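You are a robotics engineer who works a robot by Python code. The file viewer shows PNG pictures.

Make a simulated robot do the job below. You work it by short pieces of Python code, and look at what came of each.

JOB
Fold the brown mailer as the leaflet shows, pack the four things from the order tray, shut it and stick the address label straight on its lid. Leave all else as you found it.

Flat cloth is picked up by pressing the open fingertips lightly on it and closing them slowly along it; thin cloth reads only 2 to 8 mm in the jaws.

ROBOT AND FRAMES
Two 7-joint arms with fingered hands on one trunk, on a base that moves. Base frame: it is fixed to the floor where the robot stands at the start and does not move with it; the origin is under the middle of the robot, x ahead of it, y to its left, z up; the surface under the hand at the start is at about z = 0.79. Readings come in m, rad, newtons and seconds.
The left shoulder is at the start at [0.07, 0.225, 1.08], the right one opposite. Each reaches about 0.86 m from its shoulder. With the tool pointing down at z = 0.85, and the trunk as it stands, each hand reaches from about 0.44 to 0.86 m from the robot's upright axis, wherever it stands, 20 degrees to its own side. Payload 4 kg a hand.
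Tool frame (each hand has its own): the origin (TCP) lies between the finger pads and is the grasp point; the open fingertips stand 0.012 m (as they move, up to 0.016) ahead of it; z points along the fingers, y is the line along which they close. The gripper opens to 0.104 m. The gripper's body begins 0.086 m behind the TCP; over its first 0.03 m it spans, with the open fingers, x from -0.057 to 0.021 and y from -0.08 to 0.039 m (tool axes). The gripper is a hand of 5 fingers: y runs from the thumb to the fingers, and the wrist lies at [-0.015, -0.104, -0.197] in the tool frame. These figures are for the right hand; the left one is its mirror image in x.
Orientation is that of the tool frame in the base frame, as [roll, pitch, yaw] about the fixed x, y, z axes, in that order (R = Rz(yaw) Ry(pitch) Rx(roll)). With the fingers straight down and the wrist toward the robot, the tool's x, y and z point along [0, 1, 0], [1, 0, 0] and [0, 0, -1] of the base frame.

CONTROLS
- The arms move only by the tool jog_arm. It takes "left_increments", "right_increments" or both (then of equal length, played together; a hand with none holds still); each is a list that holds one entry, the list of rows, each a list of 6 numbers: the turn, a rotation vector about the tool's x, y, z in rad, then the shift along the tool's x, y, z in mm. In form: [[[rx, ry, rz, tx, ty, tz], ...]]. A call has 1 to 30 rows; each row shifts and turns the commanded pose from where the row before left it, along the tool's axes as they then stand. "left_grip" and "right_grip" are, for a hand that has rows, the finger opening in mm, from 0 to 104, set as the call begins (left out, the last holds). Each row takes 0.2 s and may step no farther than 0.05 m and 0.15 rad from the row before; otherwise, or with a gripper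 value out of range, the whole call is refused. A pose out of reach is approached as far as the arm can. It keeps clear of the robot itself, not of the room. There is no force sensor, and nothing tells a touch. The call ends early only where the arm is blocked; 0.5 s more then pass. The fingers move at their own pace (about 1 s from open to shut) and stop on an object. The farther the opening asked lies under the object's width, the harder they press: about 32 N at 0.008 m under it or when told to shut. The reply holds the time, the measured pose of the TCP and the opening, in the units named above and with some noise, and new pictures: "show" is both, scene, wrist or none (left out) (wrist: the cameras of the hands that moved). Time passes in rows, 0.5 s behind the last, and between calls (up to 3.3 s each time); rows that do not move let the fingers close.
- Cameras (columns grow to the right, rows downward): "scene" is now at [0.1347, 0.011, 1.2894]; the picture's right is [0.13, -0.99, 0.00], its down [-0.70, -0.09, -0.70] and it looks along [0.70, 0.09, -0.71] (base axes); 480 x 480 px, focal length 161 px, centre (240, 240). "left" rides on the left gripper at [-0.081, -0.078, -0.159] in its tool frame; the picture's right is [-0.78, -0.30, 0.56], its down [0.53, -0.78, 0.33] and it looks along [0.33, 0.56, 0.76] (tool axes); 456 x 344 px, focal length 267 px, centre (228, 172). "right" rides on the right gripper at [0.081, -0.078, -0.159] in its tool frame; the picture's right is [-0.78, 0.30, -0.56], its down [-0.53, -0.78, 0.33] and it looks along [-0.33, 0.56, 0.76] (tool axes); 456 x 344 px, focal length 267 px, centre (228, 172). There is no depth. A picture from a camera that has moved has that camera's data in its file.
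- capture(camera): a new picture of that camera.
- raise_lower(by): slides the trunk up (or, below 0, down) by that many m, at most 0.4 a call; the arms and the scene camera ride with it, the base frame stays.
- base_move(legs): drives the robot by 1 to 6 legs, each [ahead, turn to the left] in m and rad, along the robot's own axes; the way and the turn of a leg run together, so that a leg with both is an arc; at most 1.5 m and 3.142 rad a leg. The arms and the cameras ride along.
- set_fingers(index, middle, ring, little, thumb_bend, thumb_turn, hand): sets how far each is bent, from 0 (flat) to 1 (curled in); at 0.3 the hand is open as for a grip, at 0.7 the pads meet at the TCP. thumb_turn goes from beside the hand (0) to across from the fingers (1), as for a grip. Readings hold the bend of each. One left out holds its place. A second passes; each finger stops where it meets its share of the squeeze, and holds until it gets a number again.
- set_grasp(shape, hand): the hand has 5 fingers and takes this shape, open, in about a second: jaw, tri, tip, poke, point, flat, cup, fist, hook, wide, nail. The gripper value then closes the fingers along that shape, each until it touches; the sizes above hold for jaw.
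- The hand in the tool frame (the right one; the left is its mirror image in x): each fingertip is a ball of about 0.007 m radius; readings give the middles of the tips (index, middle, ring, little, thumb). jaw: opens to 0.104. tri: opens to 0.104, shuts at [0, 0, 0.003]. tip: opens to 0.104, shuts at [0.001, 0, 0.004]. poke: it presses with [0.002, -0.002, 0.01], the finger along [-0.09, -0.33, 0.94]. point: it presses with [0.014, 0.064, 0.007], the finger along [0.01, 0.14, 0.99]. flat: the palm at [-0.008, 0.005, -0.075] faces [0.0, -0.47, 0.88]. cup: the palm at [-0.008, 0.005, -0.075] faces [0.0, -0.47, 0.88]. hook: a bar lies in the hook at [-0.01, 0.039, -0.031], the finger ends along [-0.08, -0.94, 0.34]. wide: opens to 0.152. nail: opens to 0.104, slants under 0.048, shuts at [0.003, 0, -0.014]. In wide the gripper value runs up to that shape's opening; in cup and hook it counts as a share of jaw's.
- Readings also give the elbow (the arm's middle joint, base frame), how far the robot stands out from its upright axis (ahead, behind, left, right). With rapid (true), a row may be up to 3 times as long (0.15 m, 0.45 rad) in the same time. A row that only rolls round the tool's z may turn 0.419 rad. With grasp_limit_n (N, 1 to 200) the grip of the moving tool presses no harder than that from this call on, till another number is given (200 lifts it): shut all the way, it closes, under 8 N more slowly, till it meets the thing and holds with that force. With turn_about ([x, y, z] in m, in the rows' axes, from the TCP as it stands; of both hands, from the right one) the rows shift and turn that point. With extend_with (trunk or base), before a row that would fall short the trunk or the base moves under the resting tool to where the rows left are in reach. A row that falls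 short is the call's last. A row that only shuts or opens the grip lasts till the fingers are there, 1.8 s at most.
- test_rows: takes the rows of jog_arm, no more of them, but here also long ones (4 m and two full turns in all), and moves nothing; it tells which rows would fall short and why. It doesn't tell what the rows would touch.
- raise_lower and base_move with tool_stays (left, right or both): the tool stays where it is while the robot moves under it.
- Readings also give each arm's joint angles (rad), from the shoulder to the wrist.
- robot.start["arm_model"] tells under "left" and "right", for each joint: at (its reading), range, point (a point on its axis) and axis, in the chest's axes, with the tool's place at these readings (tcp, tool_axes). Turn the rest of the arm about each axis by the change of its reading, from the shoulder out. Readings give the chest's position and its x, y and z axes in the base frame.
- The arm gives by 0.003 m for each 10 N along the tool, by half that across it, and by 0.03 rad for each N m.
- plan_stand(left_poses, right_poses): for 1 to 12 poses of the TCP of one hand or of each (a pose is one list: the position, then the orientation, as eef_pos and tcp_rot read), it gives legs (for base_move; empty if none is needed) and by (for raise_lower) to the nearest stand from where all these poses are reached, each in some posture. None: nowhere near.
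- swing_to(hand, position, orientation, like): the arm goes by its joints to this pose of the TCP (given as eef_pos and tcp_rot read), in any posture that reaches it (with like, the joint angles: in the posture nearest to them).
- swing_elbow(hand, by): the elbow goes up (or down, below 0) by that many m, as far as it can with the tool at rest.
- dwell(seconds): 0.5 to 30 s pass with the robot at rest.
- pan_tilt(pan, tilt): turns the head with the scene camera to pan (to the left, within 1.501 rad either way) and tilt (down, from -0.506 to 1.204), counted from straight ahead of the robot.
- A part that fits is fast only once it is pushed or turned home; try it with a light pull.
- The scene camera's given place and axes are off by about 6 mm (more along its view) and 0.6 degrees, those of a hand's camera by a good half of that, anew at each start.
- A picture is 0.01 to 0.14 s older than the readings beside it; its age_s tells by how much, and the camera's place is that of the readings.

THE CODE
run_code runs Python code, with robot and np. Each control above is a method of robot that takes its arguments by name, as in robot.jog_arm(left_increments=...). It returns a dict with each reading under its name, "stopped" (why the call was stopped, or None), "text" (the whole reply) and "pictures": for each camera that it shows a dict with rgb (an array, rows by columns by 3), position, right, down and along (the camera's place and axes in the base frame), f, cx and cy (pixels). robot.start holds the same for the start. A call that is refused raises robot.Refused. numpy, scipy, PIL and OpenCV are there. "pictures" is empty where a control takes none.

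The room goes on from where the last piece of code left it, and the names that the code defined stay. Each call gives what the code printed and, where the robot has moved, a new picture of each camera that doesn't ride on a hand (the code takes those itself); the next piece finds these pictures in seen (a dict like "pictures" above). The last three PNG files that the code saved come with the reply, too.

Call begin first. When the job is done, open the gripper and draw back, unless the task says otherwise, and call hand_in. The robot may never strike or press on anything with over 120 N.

Request:
begin()

```text
The code runs in /workdir/runs/start0.
time_s: 0.0
left_eef_pos: [0.5601, 0.2369, 1.0598]
left_tcp_rot: [3.141, 0.0, 1.57]
left_gripper_width: 0.1037
left_shape: jaw
left_bend: [0.3, 0.3, 0.3, 0.3, 0.3, 0.97]
left_fingertips: [[-0.0058, 0.0581, 0.003], [0.0115, 0.0593, 0.004], [0.0282, 0.0605, -0.0001], [0.0427, 0.0567, -0.0186], [-0.0004, -0.0588, 0.0017]]
left_joint angles: [1.276, 0.625, -0.525, 1.819, 0.892, -2.011, 0.637]
left_elbow: [0.3405, 0.4117, 1.0167]
right_eef_pos: [0.4859, -0.1697, 1.0749]
right_tcp_rot: [3.14, 0.001, 1.571]
right_gripper_width: 0.1035
right_shape: jaw
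right_bend: [0.3, 0.3, 0.3, 0.3, 0.3, 0.97]
right_fingertips: [[0.0057, 0.0582, 0.0028], [-0.0115, 0.0589, 0.0032], [-0.0276, 0.0593, 0.0001], [-0.0432, 0.057, -0.0185], [-0.0007, -0.059, 0.0026]]
right_joint angles: [1.518, 0.689, -0.82, 2.046, 1.187, -2.011, 1.066]
right_elbow: [0.3316, -0.4247, 1.0774]
trunk travel left (down, up): [-0.575, 0.365]
robot x, y, heading: [-0.0009, 0.0006, -0.001]
stands out: [0.636, 0.27, 0.49, 0.501]
chest position: [0.0016, 0.0009, 1.0805]
chest axes: [[1.0, 0.0, -0.0002], [0.0, 1.0, 0.0], [0.0002, 0.0, 1.0]]
head pan, tilt: [0.129, 0.791]
at 0 s; pictures: scene
```

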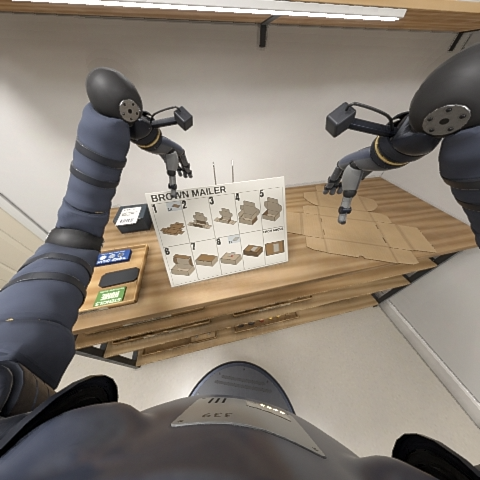

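```python
from PIL import Image
import cv2, json
print(robot.start.keys())
print({k:v for k,v in robot.start.items() if k not in('pictures','text')})
def save(p,name,s=2):
    im=Image.fromarray(p['rgb']); im=im.resize((int(im.width*s),int(im.height*s)),Image.LANCZOS); im.save(name)
for c in ['scene','left','right']:
    r=robot.capture(camera=c)
    p=r['pictures'][c]
    print({k:v for k,v in p.items() if k!='rgb'})
    save(p,c+'.png',2.5 if c=='scene' else 2)
print(r.keys())
```

```text
dict_keys(['stopped', 'text', 'time_s', 'left_eef_pos', 'left_tcp_rot', 'left_gripper_width', 'left_shape', 'left_bend', 'left_fingertips', 'left_joint angles', 'left_elbow', 'right_eef_pos', 'right_tcp_rot', 'right_gripper_width', 'right_shape', 'right_bend', 'right_fingertips', 'right_joint angles', 'right_elbow', 'trunk travel left (down, up)', 'robot x, y, heading', 'stands out', 'chest position', 'chest axes', 'head pan, tilt', 'pictures', 'arm_model'])
{'stopped': None, 'time_s': 0.0, 'left_eef_pos': [0.5601, 0.2369, 1.0598], 'left_tcp_rot': [3.141, 0.0, 1.57], 'left_gripper_width': 0.1037, 'left_shape': 'jaw', 'left_bend': [0.3, 0.3, 0.3, 0.3, 0.3, 0.97], 'left_fingertips': [[-0.0058, 0.0581, 0.003], [0.0115, 0.0593, 0.004], [0.0282, 0.0605, -0.0001], [0.0427, 0.0567, -0.0186], [-0.0004, -0.0588, 0.0017]], 'left_joint angles': [1.276, 0.625, -0.525, 1.819, 0.892, -2.011, 0.637], 'left_elbow': [0.3405, 0.4117, 1.0167], 'right_eef_pos': [0.4859, -0.1697, 1.0749], 'right_tcp_rot': [3.14, 0.001, 1.571], 'right_gripper_width': 0.1035, 'right_shape': 'jaw', 'right_bend': [0.3, 0.3, 0.3, 0.3, 0.3, 0.97], 'right_fingertips': [[0.0057, 0.0582, 0.0028], [-0.0115, 0.0589, 0.0032], [-0.0276, 0.0593, 0.0001], [-0.0432, 0.057, -0.0185], [-0.0007, -0.059, 0.0026]], 'right_joint angles': [1.518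, 0.689, -0.82, 2.046, 1.187, -2.011, 1.066], 'right_elbow': [0.3316, -0.4247, 1.0774], 'trunk travel left (down, up)': [-0.575, 0.365], 'robot x, y, heading': [-0.0009, 0.0006, -0.001], 'stands out': [0.636, 0.27, 0.49, 0.501], 'chest position': [0.0016, 0.0009, 1.0805], 'chest axes': [[1.0, 0.0, -0.0002], [0.0, 1.0, 0.0], [0.0002, 0.0, 1.0]], 'head pan, tilt': [0.129, 0.791], 'arm_model': {'left': {'at': [1.27601, 0.6243, -0.52569, 1.81881, 0.89151, -2.0101, 0.63687], 'range': [[-1.15192, 2.96706], [-0.40143, 2.56563], [-2.56563, 2.56563], [0.03491, 2.51327], [-2.86234, 2.86234], [-2.00713, 2.00713], [-3.00197, 3.00197]], 'point': [[0.0698, 0.155, 0.0001], [0.0698, 0.225, 0.0001], [0.1467, 0.2828, -0.0232], [0.3366, 0.4097, -0.0628], [0.3866, 0.3657, 0.0134], [0.4551, 0.2522, 0.1773], [0.4882, 0.2522, 0.1334]], 'axis': [[0.0, -1.0, 0.0], [0.2904, 0.0, 0.9569], [-0.7764, -0.5845, 0.2356], [0.338, -0.7018, -0.6271], [-0.3251, 0.5382, -0.7776], [-0.4748, -0.804, -0.358], [-0.6019, 0.0, 0.7985]], 'slides': [False, False, False, False, False, False, False], 'tcp': [0.5596, 0.2372, -0.0199], 'tool_axes': [[0.0, 1.0, 0.0], [1.0, 0.0, 0.0001], [0.0001, 0.0, -1.0]]}, 'right': {'at': [1.51826, 0.68975, -0.8203, 2.04483, 1.18682, -2.0101, 1.06657], 'range': [[-1.15192, 2.96706], [-0.40143, 2.56563], [-2.56563, 2.56563], [0.03491, 2.51327], [-2.86234, 2.86234], [-2.00713, 2.00713], [-3.00197, 3.00197]], 'point': [[0.0698, -0.155, 0.0001], [0.0698, -0.225, 0.0001], [0.1461, -0.288, -0.0039], [0.334, -0.4237, -0.0001], [0.3616, -0.3513, 0.065], [0.3813, -0.1843, 0.1921], [0.4144, -0.1843, 0.1481]], 'axis': [[0.0, -1.0, 0.0], [-0.0522, 0.0, -0.9986], [0.7703, -0.6364, -0.0403], [-0.3953, -0.5261, 0.753], [0.0935, 0.7924, 0.6028], [0.6991, -0.4833, 0.5269], [0.6018, -0.0001, -0.7987]],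 'slides': [False, False, False, False, False, False, False], 'tcp': [0.4857, -0.1693, -0.0052], 'tool_axes': [[0.0002, 1.0, 0.0], [1.0, -0.0002, 0.0], [0.0, 0.0, -1.0]]}}}
{'position': array([0.1347, 0.011 , 1.2894]), 'right': array([ 0.1281, -0.9918,  0.    ]), 'down': array([-0.7049, -0.0911, -0.7034]), 'along': array([ 0.6976,  0.0901, -0.7108]), 'f': 161.4, 'cx': 240.0, 'cy': 240.0, 'age_s': 0.043}
{'position': array([0.4819, 0.1572, 1.2171]), 'right': array([-0.2949, -0.7766, -0.5566]), 'down': array([-0.7775,  0.5337, -0.3327]), 'along': array([ 0.5554,  0.3346, -0.7613]), 'f': 266.8, 'cx': 228.0, 'cy': 172.0, 'age_s': 0.02}
{'position': array([ 0.4081, -0.0879,  1.2338]), 'right': array([ 0.2957, -0.7762,  0.5568]), 'down': array([-0.7767, -0.5347, -0.3329]), 'along': array([ 0.5561, -0.3341, -0.7611]), 'f': 266.8, 'cx': 228.0, 'cy': 172.0, 'age_s': 0.021}
dict_keys(['stopped', 'text', 'taken', 'pictures'])
at 0 s; pictures: scene.png, left.png, right.png
```

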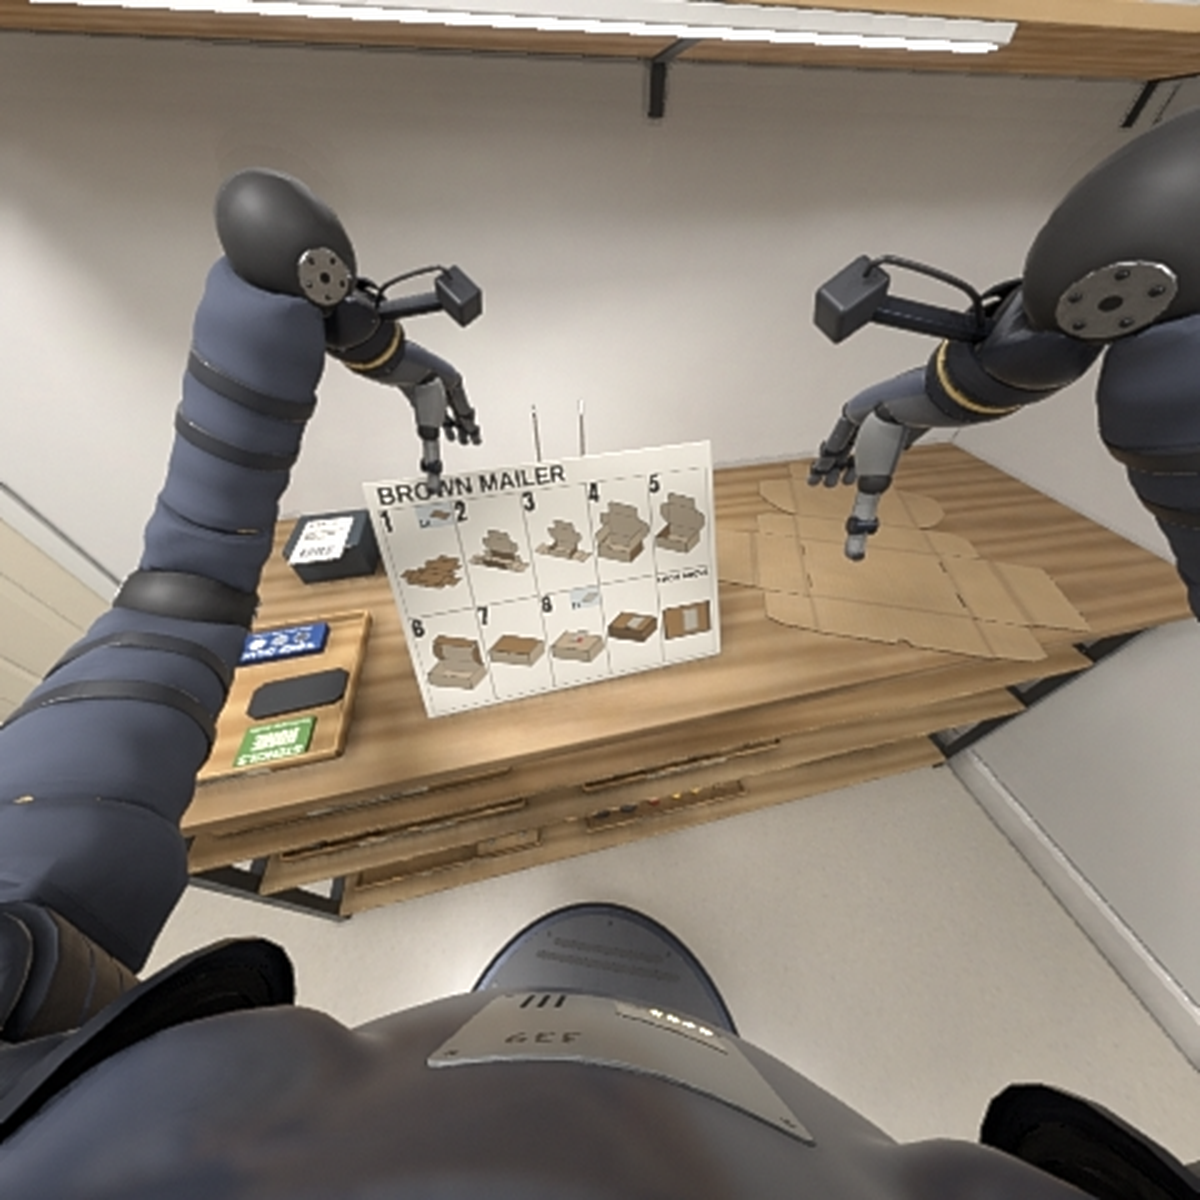

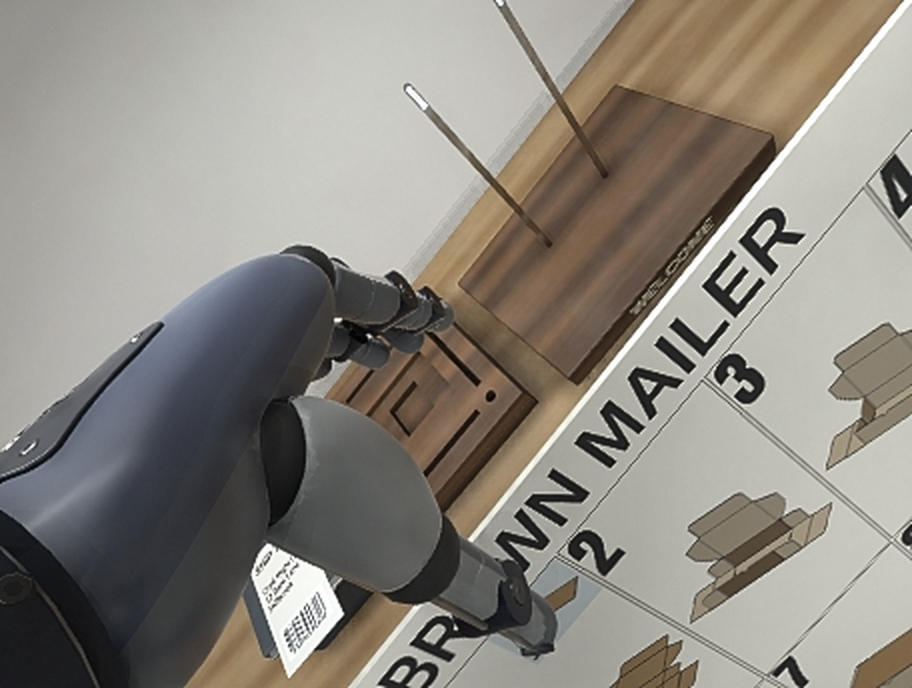

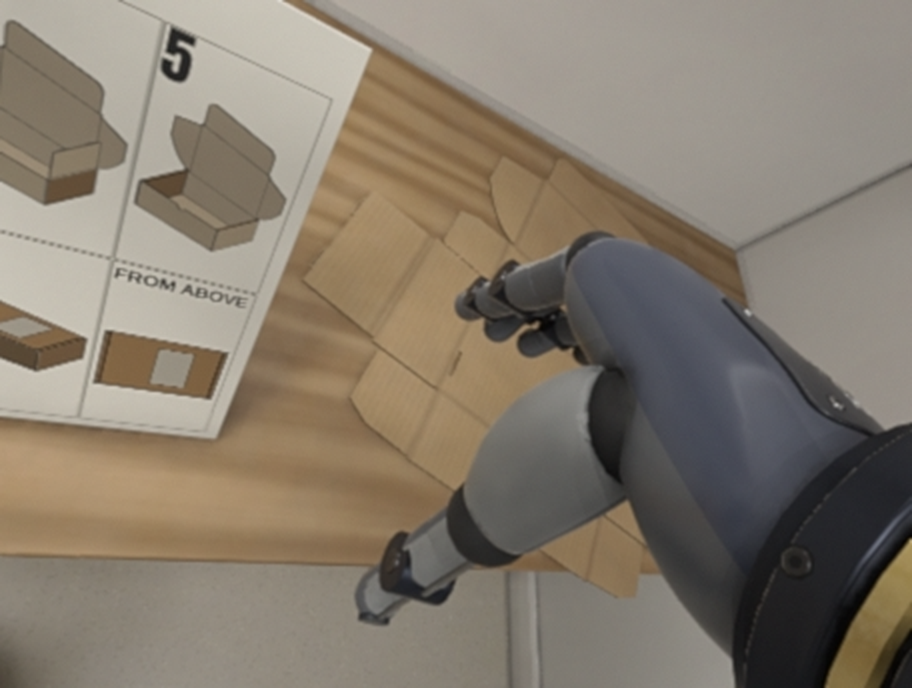

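```python
from scipy.spatial.transform import Rotation as Rot
import pickle
np.set_printoptions(precision=4,suppress=True,linewidth=150)
S={'r':robot.start}
def upd(r):
    if 'left_eef_pos' in r: S['r']=r
    if r.get('stopped'): print('STOPPED:',r['stopped'])
    return r
def pose(h):
    r=S['r']; return np.array(r[h+'_eef_pos']), Rot.from_euler('xyz',r[h+'_tcp_rot']).as_matrix()
def cap(c):
    return robot.capture(camera=c)['pictures'][c]
def ray(p,u,v):
    d=p['along']+p['right']*(u-p['cx'])/p['f']+p['down']*(v-p['cy'])/p['f']
    return d/np.linalg.norm(d)
def bp(p,u,v,z=0.79):
    d=ray(p,u,v); t=(z-p['position'][2])/d[2]; return p['position']+t*d
def proj(p,X):
    X=np.asarray(X,float)-p['position']
    z=X@p['along']
    return np.stack([p['cx']+p['f']*(X@p['right'])/z, p['cy']+p['f']*(X@p['down'])/z],-1)
def ortho(p,x0,x1,y0,y1,z=0.79,res=0.001,grid=0.1,name=None):
    xs=np.arange(x1,x0,-res); ys=np.arange(y1,y0,-res)
    X,Y=np.meshgrid(xs,ys,indexing='ij')
    P=np.stack([X,Y,np.full_like(X,z)],-1)
    uv=proj(p,P).astype(np.float32)
    im=cv2.remap(p['rgb'],uv[...,0]-0.5,uv[...,1]-0.5,cv2.INTER_CUBIC)
    im[((P-p['position'])@p['along'])<=0]=0
    im=im.copy()
    if grid:
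        for x in np.arange(np.ceil(x0/grid)*grid,x1,grid):
            r=int(round((x1-x)/res)); 
            for y in np.arange(np.ceil(y0/grid)*grid,y1,grid):
                c=int(round((y1-y)/res)); cv2.drawMarker(im,(c,r),(255,0,0),cv2.MARKER_CROSS,7,1)
            cv2.putText(im,'%.2f'%x,(2,r),0,0.4,(0,0,255),1)
        for y in np.arange(np.ceil(y0/grid)*grid,y1,grid):
            c=int(round((y1-y)/res)); cv2.putText(im,'%.2f'%y,(c-15,12),0,0.4,(0,0,255),1)
    if name: Image.fromarray(im).save(name)
    return im
p0=cap('scene')
ortho(p0,0.2,1.1,-0.9,0.8,res=0.0015,name='o.png')
print(robot.start['text'])
```

```text
time_s: 0.0
left_eef_pos: [0.5601, 0.2369, 1.0598]
left_tcp_rot: [3.141, 0.0, 1.57]
left_gripper_width: 0.1037
left_shape: jaw
left_bend: [0.3, 0.3, 0.3, 0.3, 0.3, 0.97]
left_fingertips: [[-0.0058, 0.0581, 0.003], [0.0115, 0.0593, 0.004], [0.0282, 0.0605, -0.0001], [0.0427, 0.0567, -0.0186], [-0.0004, -0.0588, 0.0017]]
left_joint angles: [1.276, 0.625, -0.525, 1.819, 0.892, -2.011, 0.637]
left_elbow: [0.3405, 0.4117, 1.0167]
right_eef_pos: [0.4859, -0.1697, 1.0749]
right_tcp_rot: [3.14, 0.001, 1.571]
right_gripper_width: 0.1035
right_shape: jaw
right_bend: [0.3, 0.3, 0.3, 0.3, 0.3, 0.97]
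right_fingertips: [[0.0057, 0.0582, 0.0028], [-0.0115, 0.0589, 0.0032], [-0.0276, 0.0593, 0.0001], [-0.0432, 0.057, -0.0185], [-0.0007, -0.059, 0.0026]]
right_joint angles: [1.518, 0.689, -0.82, 2.046, 1.187, -2.011, 1.066]
right_elbow: [0.3316, -0.4247, 1.0774]
trunk travel left (down, up): [-0.575, 0.365]
robot x, y, heading: [-0.0009, 0.0006, -0.001]
stands out: [0.636, 0.27, 0.49, 0.501]
chest position: [0.0016, 0.0009, 1.0805]
chest axes: [[1.0, 0.0, -0.0002], [0.0, 1.0, 0.0], [0.0002, 0.0, 1.0]]
head pan, tilt: [0.129, 0.791]
at 0 s; pictures: o.png
```

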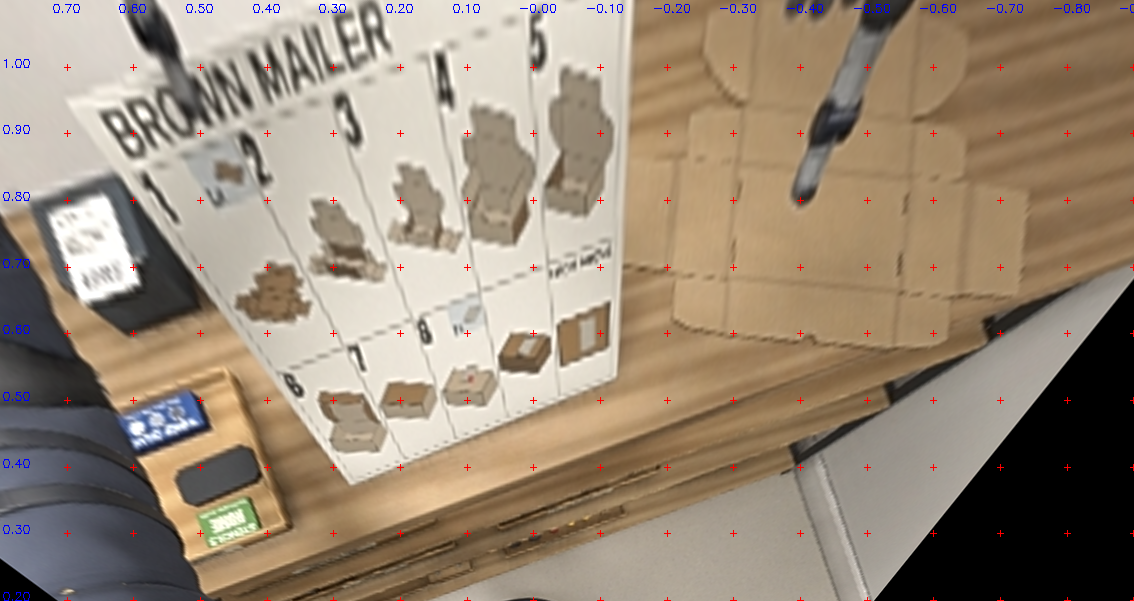

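```python
def tri(obs):
    A=np.zeros((3,3)); b=np.zeros(3)
    for p,u,v in obs:
        d=ray(p,u,v); M=np.eye(3)-np.outer(d,d); A+=M; b+=M@p['position']
    X=np.linalg.solve(A,b)
    return X,[np.round(proj(p,X)-np.array([u,v]),1) for p,u,v in obs]
pl=cap('left'); pr=cap('right')
print(tri([(p0,710/2.5,441/2.5),(pr,372/2,48/2)]))
print(tri([(p0,720/2.5,654/2.5),(pr,217/2,437/2)]))
print(tri([(p0,535/2.5,404/2.5),(pl,410/2,88/2)]))
print(tri([(p0,764/2.5,619/2.5),(pr,351/2,400/2)]))
print(tri([(p0,1043/2.5,660/2.5),(pr,634/2,598/2)]))
print(bp(p0,428/2.5,717/2.5))

AM=robot.start['arm_model']
def fk(h,q,full=False):
    m=AM[h]; R=np.eye(3); t=np.zeros(3); pts=[]; axs=[]
    for i in range(7):
        a=np.array(m['axis'][i]); a=a/np.linalg.norm(a); p=np.array(m['point'][i])
        pts.append(R@p+t); axs.append(R@a)
        Ri=Rot.from_rotvec(a*(q[i]-m['at'][i])).as_matrix()
        t=R@(p-Ri@p)+t; R=R@Ri
    P=R@np.array(m['tcp'])+t; RR=R@np.array(m['tool_axes']).T
    return (P,RR,np.array(pts),np.array(axs)) if full else (P,RR)
def chest():
    r=S['r']; return np.array(r['chest position']),np.array(r['chest axes']).T
for h in ['left','right']:
    P,R=fk(h,S['r'][h+'_joint angles']); c,C=chest(); print(c+C@P,pose(h)[0]); print(C@R-pose(h)[1])
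def rows_to(P0,R0,P1,R1,step=0.03,astep=0.12,n=None):
    rv=Rot.from_matrix(R0.T@R1).as_rotvec()
    if n is None: n=int(max(1,np.ceil(np.linalg.norm(P1-P0)/step),np.ceil(np.linalg.norm(rv)/astep)))
    rows=[]; R=R0.copy()
    for i in range(n):
        d=R.T@(P1-P0)/n
        rows.append(list(rv/n)+list(d*1000)); R=R@Rot.from_rotvec(rv/n).as_matrix()
    return rows
import inspect
print([m for m in dir(robot) if not m.startswith('_')])
```

```text
(array([ 0.6474, -0.0644,  1.0672]), [array([0.6, 0.7]), array([-0.6, -3.3])])
(array([ 0.5251, -0.1207,  0.7997]), [array([-0.1, -0. ]), array([0.2, 0.2])])
(array([0.7571, 0.195 , 1.0609]), [array([-1.1,  0.8]), array([ 0.9, -5. ])])
(array([ 0.6101, -0.2013,  0.7955]), [array([0.4, 0.1]), array([-0.6, -0.6])])
(array([ 0.5798, -0.6011,  0.793 ]), [array([-1. ,  0.2]), array([1.2, 0.5])])
[0.3741 0.2766 0.79  ]
[0.561  0.2385 1.0606] [0.5601 0.2369 1.0598]
[[-0.0016  0.     -0.0012]
 [ 0.      0.0016 -0.0001]
 [-0.0001 -0.0012 -0.    ]]
[ 0.4869 -0.1681  1.0751] [ 0.4859 -0.1697  1.0749]
[[-0.0013  0.     -0.0018]
 [-0.      0.0013 -0.0001]
 [-0.0001 -0.0018 -0.    ]]
['Refused', 'start']
at 0 s; pictures: none, as the robot has not moved
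```

```python
CMD={}
def sync(h=None):
    for hh in ([h] if h else ['left','right']): CMD[hh]=pose(hh)
sync()
def lift(by,**k):
    r=upd(robot.raise_lower(by=by,**k)); sync(); return r
r=lift(0.2)
print(r['text'])
```

```text
time_s: 3.1
left_eef_pos: [0.5596, 0.2369, 1.2593]
left_tcp_rot: [-3.14, 0.0, 1.57]
left_gripper_width: 0.1037
left_shape: jaw
left_bend: [0.3, 0.3, 0.3, 0.3, 0.3, 0.97]
left_fingertips: [[-0.0058, 0.0581, 0.003], [0.0115, 0.0593, 0.004], [0.0282, 0.0605, -0.0001], [0.0427, 0.0567, -0.0186], [-0.0004, -0.0588, 0.0017]]
left_joint angles: [1.279, 0.621, -0.525, 1.817, 0.892, -2.014, 0.637]
left_elbow: [0.3394, 0.4085, 1.2167]
right_eef_pos: [0.4877, -0.169, 1.2732]
right_tcp_rot: [-3.141, 0.001, 1.571]
right_gripper_width: 0.1035
right_shape: jaw
right_bend: [0.3, 0.3, 0.3, 0.3, 0.3, 0.97]
right_fingertips: [[0.0057, 0.0582, 0.0028], [-0.0115, 0.0589, 0.0032], [-0.0276, 0.0593, 0.0001], [-0.0432, 0.057, -0.0185], [-0.0007, -0.059, 0.0026]]
right_joint angles: [1.522, 0.689, -0.82, 2.042, 1.189, -2.012, 1.065]
right_elbow: [0.3328, -0.4238, 1.2801]
trunk travel left (down, up): [-0.775, 0.165]
robot x, y, heading: [-0.0009, 0.0006, -0.001]
stands out: [0.637, 0.27, 0.489, 0.501]
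chest position: [0.0013, 0.0002, 1.2772]
chest axes: [[1.0, 0.0, -0.0007], [0.0, 1.0, 0.0], [0.0007, 0.0, 1.0]]
head pan, tilt: [0.129, 0.791]
at 3 s; pictures: scene
```

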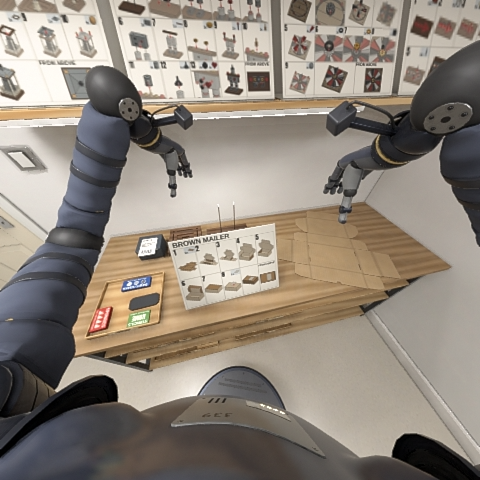

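```python
p1=seen['scene']
r=upd(robot.pan_tilt(pan=-1.2,tilt=0.8)); pa=r['pictures']['scene']; save(pa,'a.png',2)
r=upd(robot.pan_tilt(pan=1.4,tilt=0.8)); pb=r['pictures']['scene']; save(pb,'b.png',2)
r=upd(robot.pan_tilt(pan=0.0,tilt=0.9))
ortho(p1,0.0,1.4,-1.3,1.0,res=0.002,name='o.png');
```

```text
at 10 s; pictures: scene, a.png, b.png, o.png
```

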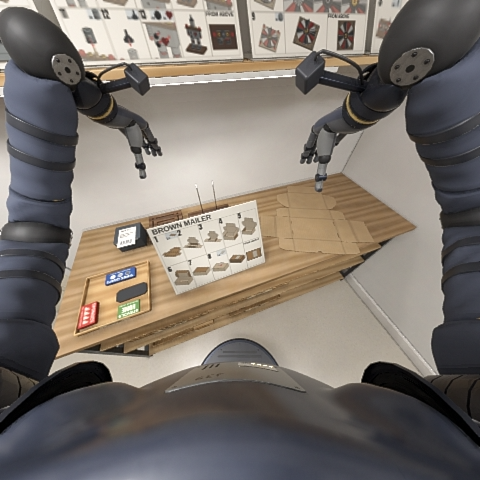

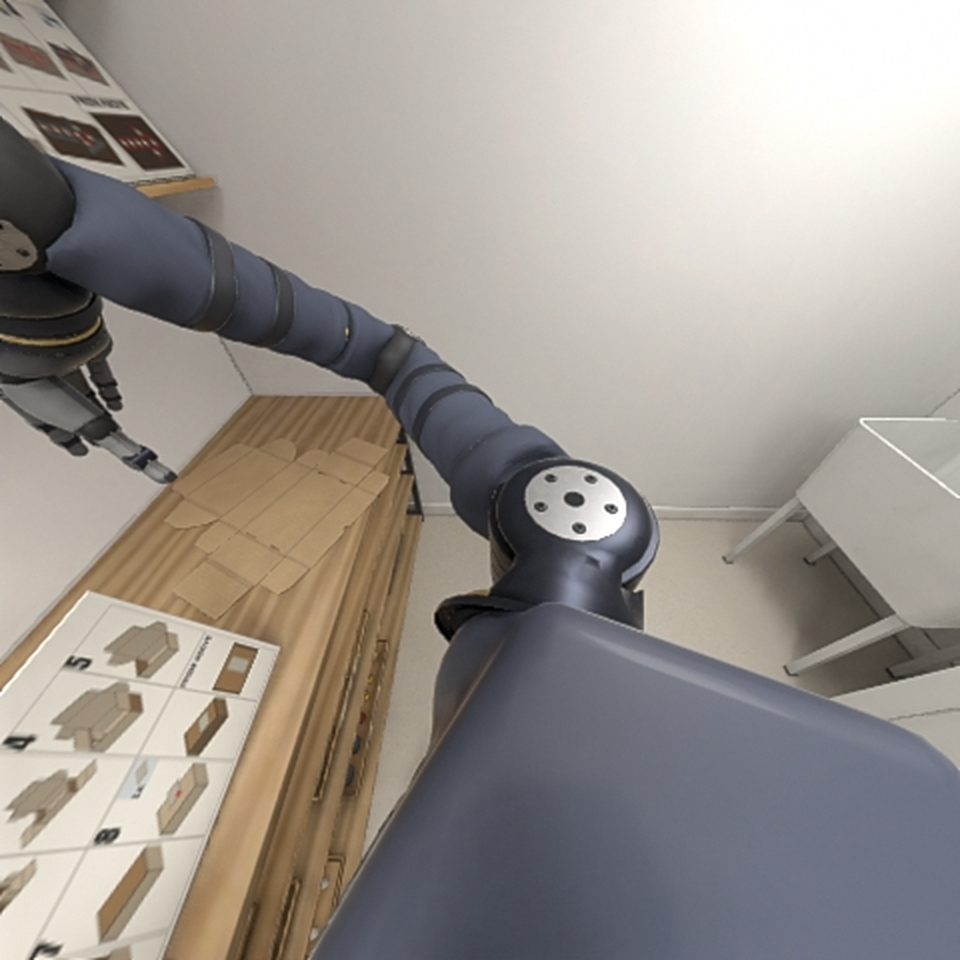

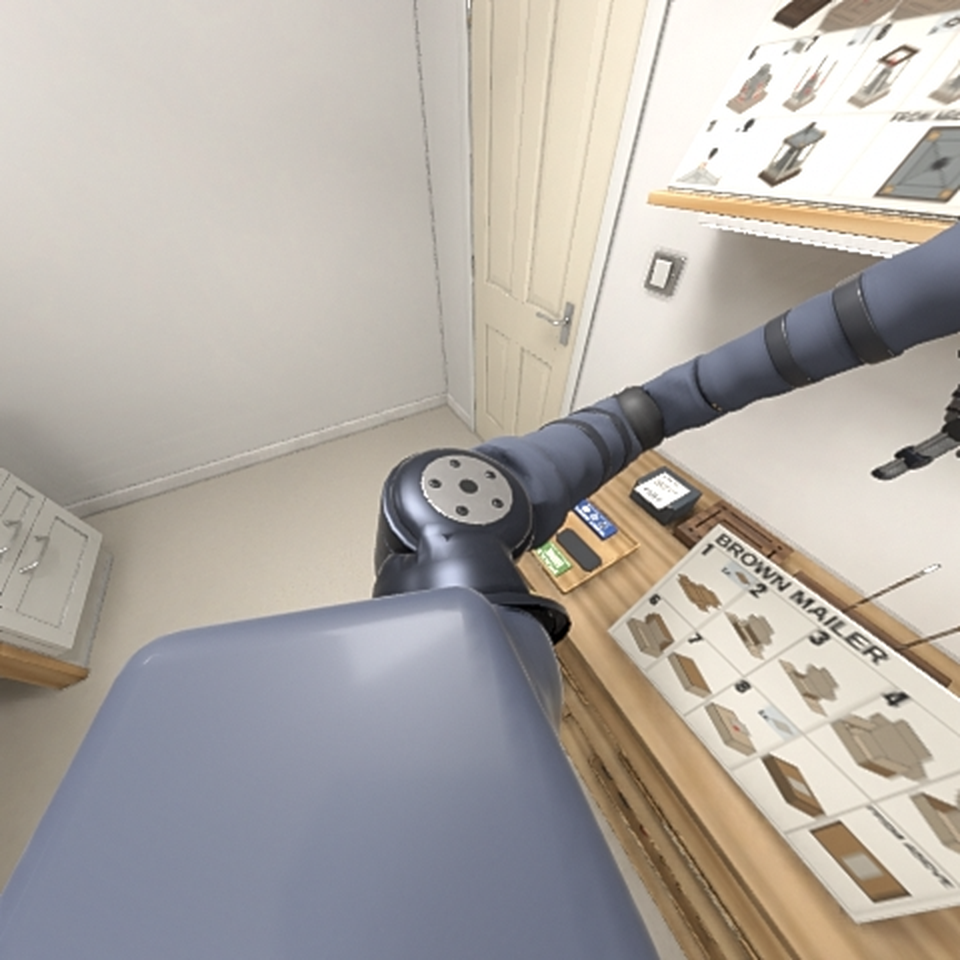

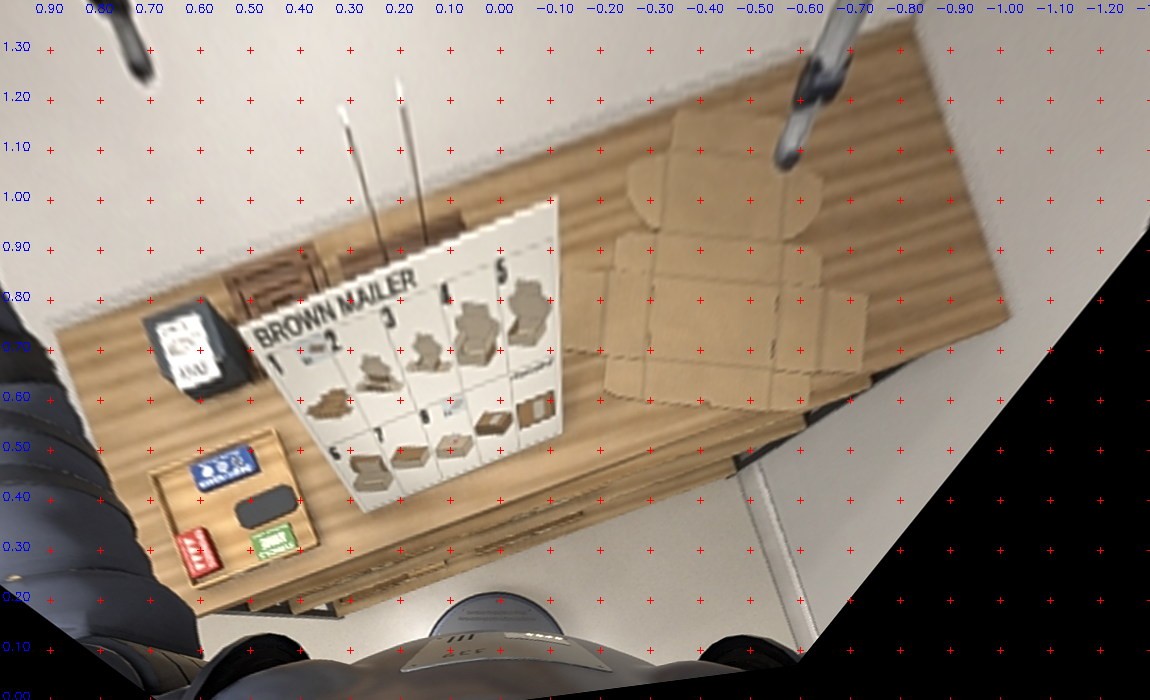

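```python
from scipy.optimize import least_squares
def drive(legs,**k):
    r=upd(robot.base_move(legs=legs,**k)); sync(); print('base',r['robot x, y, heading']); return r
def jog(L=None,Rr=None,lg=None,rg=None,show='none',**k):
    kw=dict(k); n=max(len(L or []),len(Rr or []))
    out=None
    for i in range(0,n,30):
        kk=dict(kw)
        if L: kk['left_increments']=[[list(map(float,x)) for x in L[i:i+30]]]
        if Rr: kk['right_increments']=[[list(map(float,x)) for x in Rr[i:i+30]]]
        if lg is not None and L: kk['left_grip']=float(lg)
        if rg is not None and Rr: kk['right_grip']=float(rg)
        out=upd(robot.jog_arm(show=show,**kk))
        for h,rows in (('left',L),('right',Rr)):
            if rows:
                P,R=CMD[h]; P=P.copy()
                for x in rows[i:i+30]:
                    P=P+R@np.array(x[3:])/1000; R=R@Rot.from_rotvec(x[:3]).as_matrix()
                CMD[h]=(P,R)
        if out.get('stopped'):
            sync(); break
    return out
def err(h):
    P,R=pose(h); Pc,Rc=CMD[h]
    return np.round((P-Pc)*1000,1), np.round(np.degrees(Rot.from_matrix(R@Rc.T).as_rotvec()),1)
def go(h,P=None,R=None,g=None,step=0.03,astep=0.12,q=False,**k):
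    P0,R0=CMD[h]
    P=P0 if P is None else np.array(P,float); R=R0 if R is None else R
    rows=rows_to(P0,R0,P,R,step,astep)
    r=jog(L=rows,lg=g,**k) if h=='left' else jog(Rr=rows,rg=g,**k)
    if not q: print(h,'at',pose(h)[0],'err',*err(h),'w',r[h+'_gripper_width'])
    return r
def test(h,P,R):
    rows=rows_to(*CMD[h],np.array(P,float),R,0.1,0.3)
    return robot.test_rows(**{h+'_increments':[[list(map(float,x)) for x in rows]]})
CAMP={'left':np.array([-0.081,-0.078,-0.159]),'right':np.array([0.081,-0.078,-0.159])}
CAMR={}
for h,p in (('left',pl),('right',pr)):
    P=np.array(robot.start[h+'_eef_pos']); R=Rot.from_euler('xyz',robot.start[h+'_tcp_rot']).as_matrix()
    CAMR[h]=R.T@np.stack([p['right'],p['down'],p['along']],1); print(h,R.T@(p['position']-P)); print(CAMR[h])
def campose(h,cpos,target,down=(0,0,-1),roll=0):
    a=np.array(target,float)-cpos; a/=np.linalg.norm(a)
    d=np.array(down,float); d=d-a*(a@d); d/=np.linalg.norm(d); rr=np.cross(d,a)
    Rc=np.stack([rr,d,a],1)@Rot.from_rotvec([0,0,roll]).as_matrix()
    R=Rot.from_matrix(Rc@CAMR[h].T).as_matrix()
    return np.array(cpos)-R@CAMP[h],R
def ik(h,P,R,q0=None,ch=None):
    c,C=ch if ch is not None else chest()
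    Pl=C.T@(np.array(P)-c); Rl=C.T@R
    rg=np.array(AM[h]['range']); q0=np.array(S['r'][h+'_joint angles'] if q0 is None else q0,float)
    q0=np.clip(q0,rg[:,0]+1e-3,rg[:,1]-1e-3)
    def f(q):
        p,r=fk(h,q); return np.r_[(p-Pl)*10,Rot.from_matrix(r@Rl.T).as_rotvec()*2,0.01*(q-q0)]
    s=least_squares(f,q0,bounds=(rg[:,0],rg[:,1]),max_nfev=60)
    e=f(s.x); return s.x,np.linalg.norm(e[:3])/10,np.linalg.norm(e[3:6])/2
r=drive([[-0.25,0],[0,0.35]])
print(r['text'])
```

```text
left [-0.0798 -0.078  -0.1573]
[[-0.7768  0.5331  0.335 ]
 [-0.2946 -0.7781  0.5547]
 [ 0.5564  0.3322  0.7616]]
right [ 0.0817 -0.0775 -0.1591]
[[-0.7768 -0.5342 -0.3335]
 [ 0.2964 -0.7773  0.5548]
 [-0.5556  0.3322  0.7623]]
base [-0.2523, 0.0003, 0.356]
time_s: 12.8
left_eef_pos: [0.1907, 0.4154, 1.2594]
left_tcp_rot: [-3.141, -0.001, 1.926]
left_gripper_width: 0.1037
left_shape: jaw
left_bend: [0.3, 0.3, 0.3, 0.3, 0.3, 0.97]
left_fingertips: [[-0.0058, 0.0581, 0.003], [0.0115, 0.0593, 0.004], [0.0282, 0.0605, -0.0001], [0.0427, 0.0567, -0.0186], [-0.0004, -0.0588, 0.0017]]
left_joint angles: [1.281, 0.62, -0.525, 1.815, 0.892, -2.014, 0.635]
left_elbow: [-0.0787, 0.4962, 1.2175]
right_eef_pos: [0.2621, 0.0075, 1.274]
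right_tcp_rot: [-3.141, -0.003, 1.925]
right_gripper_width: 0.1035
right_shape: jaw
right_bend: [0.3, 0.3, 0.3, 0.3, 0.3, 0.97]
right_fingertips: [[0.0057, 0.0582, 0.0028], [-0.0115, 0.0589, 0.0032], [-0.0276, 0.0593, 0.0001], [-0.0432, 0.057, -0.0185], [-0.0007, -0.059, 0.0026]]
right_joint angles: [1.524, 0.688, -0.819, 2.042, 1.19, -2.014, 1.066]
right_elbow: [0.2056, -0.2814, 1.279]
trunk travel left (down, up): [-0.773, 0.167]
robot x, y, heading: [-0.2523, 0.0003, 0.356]
stands out: [0.636, 0.27, 0.487, 0.503]
chest position: [-0.2514, -0.0019, 1.2782]
chest axes: [[0.9376, 0.3477, -0.0005], [-0.3477, 0.9376, 0.0013], [0.0009, -0.001, 1.0]]
head pan, tilt: [-0.002, 0.901]
at 13 s; pictures: scene
```

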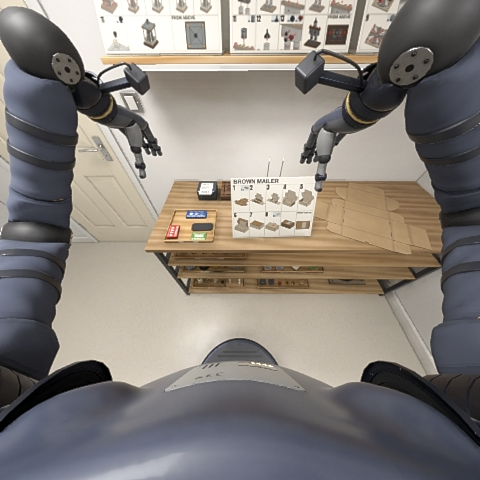

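```python
BL=np.array([0.374,0.277,0.793]); BR=np.array([0.525,-0.121,0.793]); TR=np.array([0.647,-0.064,1.067])
ex=(BR-BL); W=np.linalg.norm(ex); ex/=W; ey=TR-BR; H=np.linalg.norm(ey); ey-=ex*(ex@ey); ey/=np.linalg.norm(ey); en=np.cross(ex,ey)
print(W,H,en)
def lf(a,b,c=0): return BL+ex*a*W+ey*b*H+en*c
c,C=chest()
for roll in [-0.9,-0.6,-0.3,0,0.3]:
  for a,b in [(0.15,0.6),(0.5,0.6),(0.5,0.25)]:
    P,R=campose('left',lf(a,b,0.29),lf(a,b),roll=roll)
    q,e1,e2=ik('left',P,R,ch=(c-np.array([0,0,0.1]),C))
    print(roll,a,b,P,(P-BL)@en,np.round(q,2),round(e1,4),round(e2,3), R[:,2])
```

```text
0.4256818060476628 0.30530149033373544 [-0.8396 -0.3185  0.4401]
-0.9 0.15 0.6 [0.3915 0.1841 0.9829] 0.0984985586144255 [ 0.64  0.08 -0.94  1.57 -0.69 -1.07  2.67] 0.0 0.0 [ 0.9488 -0.2883 -0.1292]
-0.9 0.5 0.6 [0.4443 0.0448 0.9829] 0.09849855861442548 [ 0.92 -0.26 -1.27  1.07 -0.63 -1.21  2.98] 0.0 0.0 [ 0.9488 -0.2883 -0.1292]
-0.9 0.5 0.25 [0.4004 0.0281 0.887 ] 0.09849855861442534 [ 0.51 -0.36 -0.96  1.   -1.21 -1.    3.  ] 0.0001 0.001 [ 0.9488 -0.2883 -0.1292]
-0.6 0.15 0.6 [0.3858 0.1896 0.976 ] 0.09849855861442539 [ 0.53  0.06 -0.76  1.63 -0.61 -0.89  2.17] 0.0 0.0 [ 0.8853 -0.3559 -0.2993]
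-0.6 0.5 0.6 [0.4386 0.0503 0.976 ] 0.0984985586144255 [ 0.87 -0.17 -1.2   1.2  -0.62 -1.11  2.6 ] 0.0 0.0 [ 0.8853 -0.3559 -0.2993]
-0.6 0.5 0.25 [0.3946 0.0336 0.88  ] 0.09849855861442541 [ 0.78 -0.15 -1.41  1.15 -0.73 -1.16  2.85] 0.0 0.0 [ 0.8853 -0.3559 -0.2993]
-0.3 0.15 0.6 [0.3803 0.1973 0.9712] 0.09849855861442544 [ 0.47  0.02 -0.6   1.68 -0.4  -0.81  1.6 ] 0.0 0.0 [ 0.7999 -0.3701 -0.4725]
-0.3 0.5 0.6 [0.4332 0.058  0.9712] 0.09849855861442548 [ 0.83 -0.12 -1.09  1.3  -0.54 -1.01  2.16] 0.0 0.0 [ 0.7999 -0.3701 -0.4725]
-0.3 0.5 0.25 [0.3892 0.0414 0.8753] 0.09849855861442534 [ 0.74 -0.07 -1.31  1.27 -0.69 -1.04  2.45] 0.0 0.0 [ 0.7999 -0.3701 -0.4725]
0 0.15 0.6 [0.3757 0.2066 0.9691] 0.09849855861442541 [ 0.56  0.13 -0.65  1.71 -0.17 -0.87  1.28] 0.0 0.0 [ 0.7001 -0.3295 -0.6335]
0 0.5 0.6 [0.4286 0.0673 0.9691] 0.09849855861442551 [ 0.82 -0.09 -1.01  1.36 -0.38 -0.96  1.71] 0.0 0.0 [ 0.7001 -0.3295 -0.6335]
0 0.5 0.25 [0.3846 0.0506 0.8732] 0.09849855861442544 [ 0.69 -0.03 -1.18  1.36 -0.58 -0.94  1.97] 0.0 0.0 [ 0.7001 -0.3295 -0.6335]
0.3 0.15 0.6 [0.3723 0.2166 0.9699] 0.09849855861442545 [ 0.68  0.23 -0.73  1.71  0.03 -0.94  1.03] 0.0 0.0 [ 0.5949 -0.2378 -0.7678]
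0.3 0.5 0.6 [0.4252 0.0773 0.9699] 0.09849855861442544 [ 0.88 -0.06 -1.    1.39 -0.17 -0.98  1.33] 0.0 0.0 [ 0.5949 -0.2378 -0.7678]
0.3 0.5 0.25 [0.3812 0.0606 0.8739] 0.09849855861442536 [ 0.7  -0.01 -1.11  1.41 -0.4  -0.92  1.51] 0.0 0.0 [ 0.5949 -0.2378 -0.7678]
at 13 s; pictures: none, as the robot has not moved
```

```python
lift(-0.08)
P,R=campose('left',lf(0.1,0.5,0.36),lf(0.1,0.5),roll=0)
go('left',P,R,g=0)
P,R=campose('left',lf(0.1,0.45,0.27),lf(0.1,0.45),roll=0)
go('left',P,R)
pL=[cap('left')]; save(pL[-1],'a.png',2.5)
```

```text
left at [0.298  0.2007 0.9702] err [ 1.2  1.2 -2.3] [-0.2  0.2  0.2] w 0.0269
left at [0.3681 0.2278 0.9189] err [ 2.   2.1 -0.3] [-0.1  0.1  0.1] w 0.0
at 19 s; pictures: scene, a.png
```

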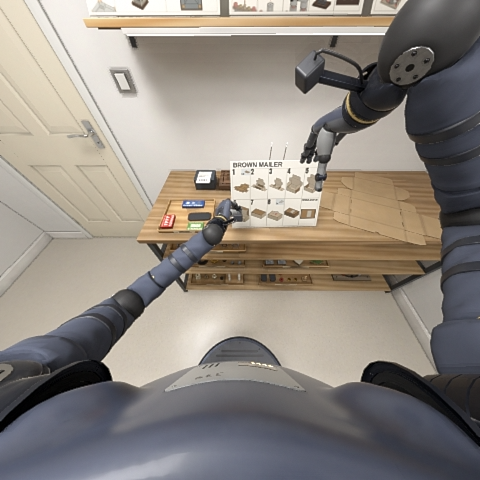

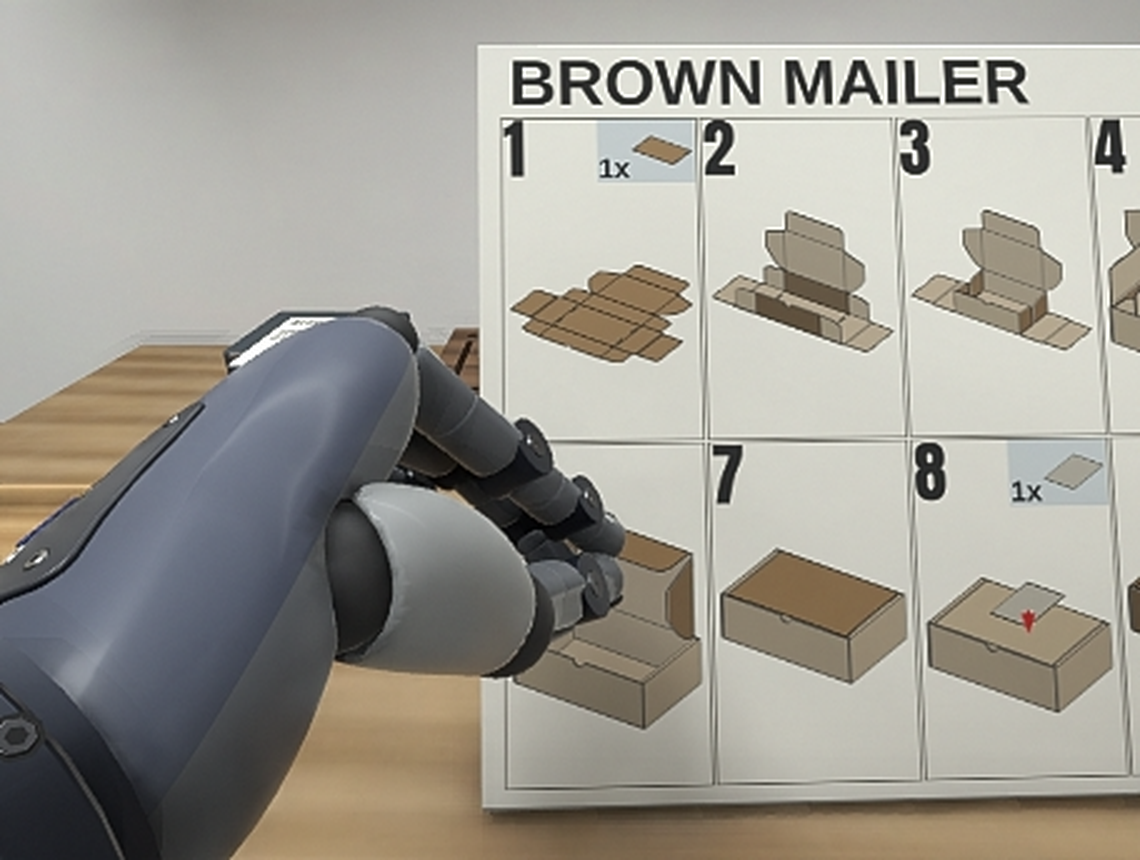

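```python
def crop(p,u0,v0,u1,v1,s,name=None):
    im=Image.fromarray(p['rgb']).crop((u0,v0,u1,v1)).resize((int((u1-u0)*s),int((v1-v0)*s)),Image.BICUBIC)
    if name: im.save(name)
    return im
P,R=campose('left',lf(-0.08,0.42,0.25),lf(-0.08,0.42),roll=0); go('left',P,R); robot.dwell(seconds=0.5)
pL.append(cap('left')); crop(pL[-1],240,20,456,344,4,'a.png')
P,R=campose('left',lf(0.55,0.42,0.25),lf(0.55,0.42),roll=0); go('left',P,R); robot.dwell(seconds=0.5)
pL.append(cap('left')); crop(pL[-1],130,20,456,344,4,'b.png');
```

```text
left at [0.3513 0.3033 0.9006] err [-0.6  1.  -1.6] [-0.1  0.1  0.1] w 0.0
left at [0.4461 0.053  0.9032] err [-1.   1.4  1. ] [-0.   0.1  0.1] w 0.0
at 24 s; pictures: scene, a.png, b.png
```

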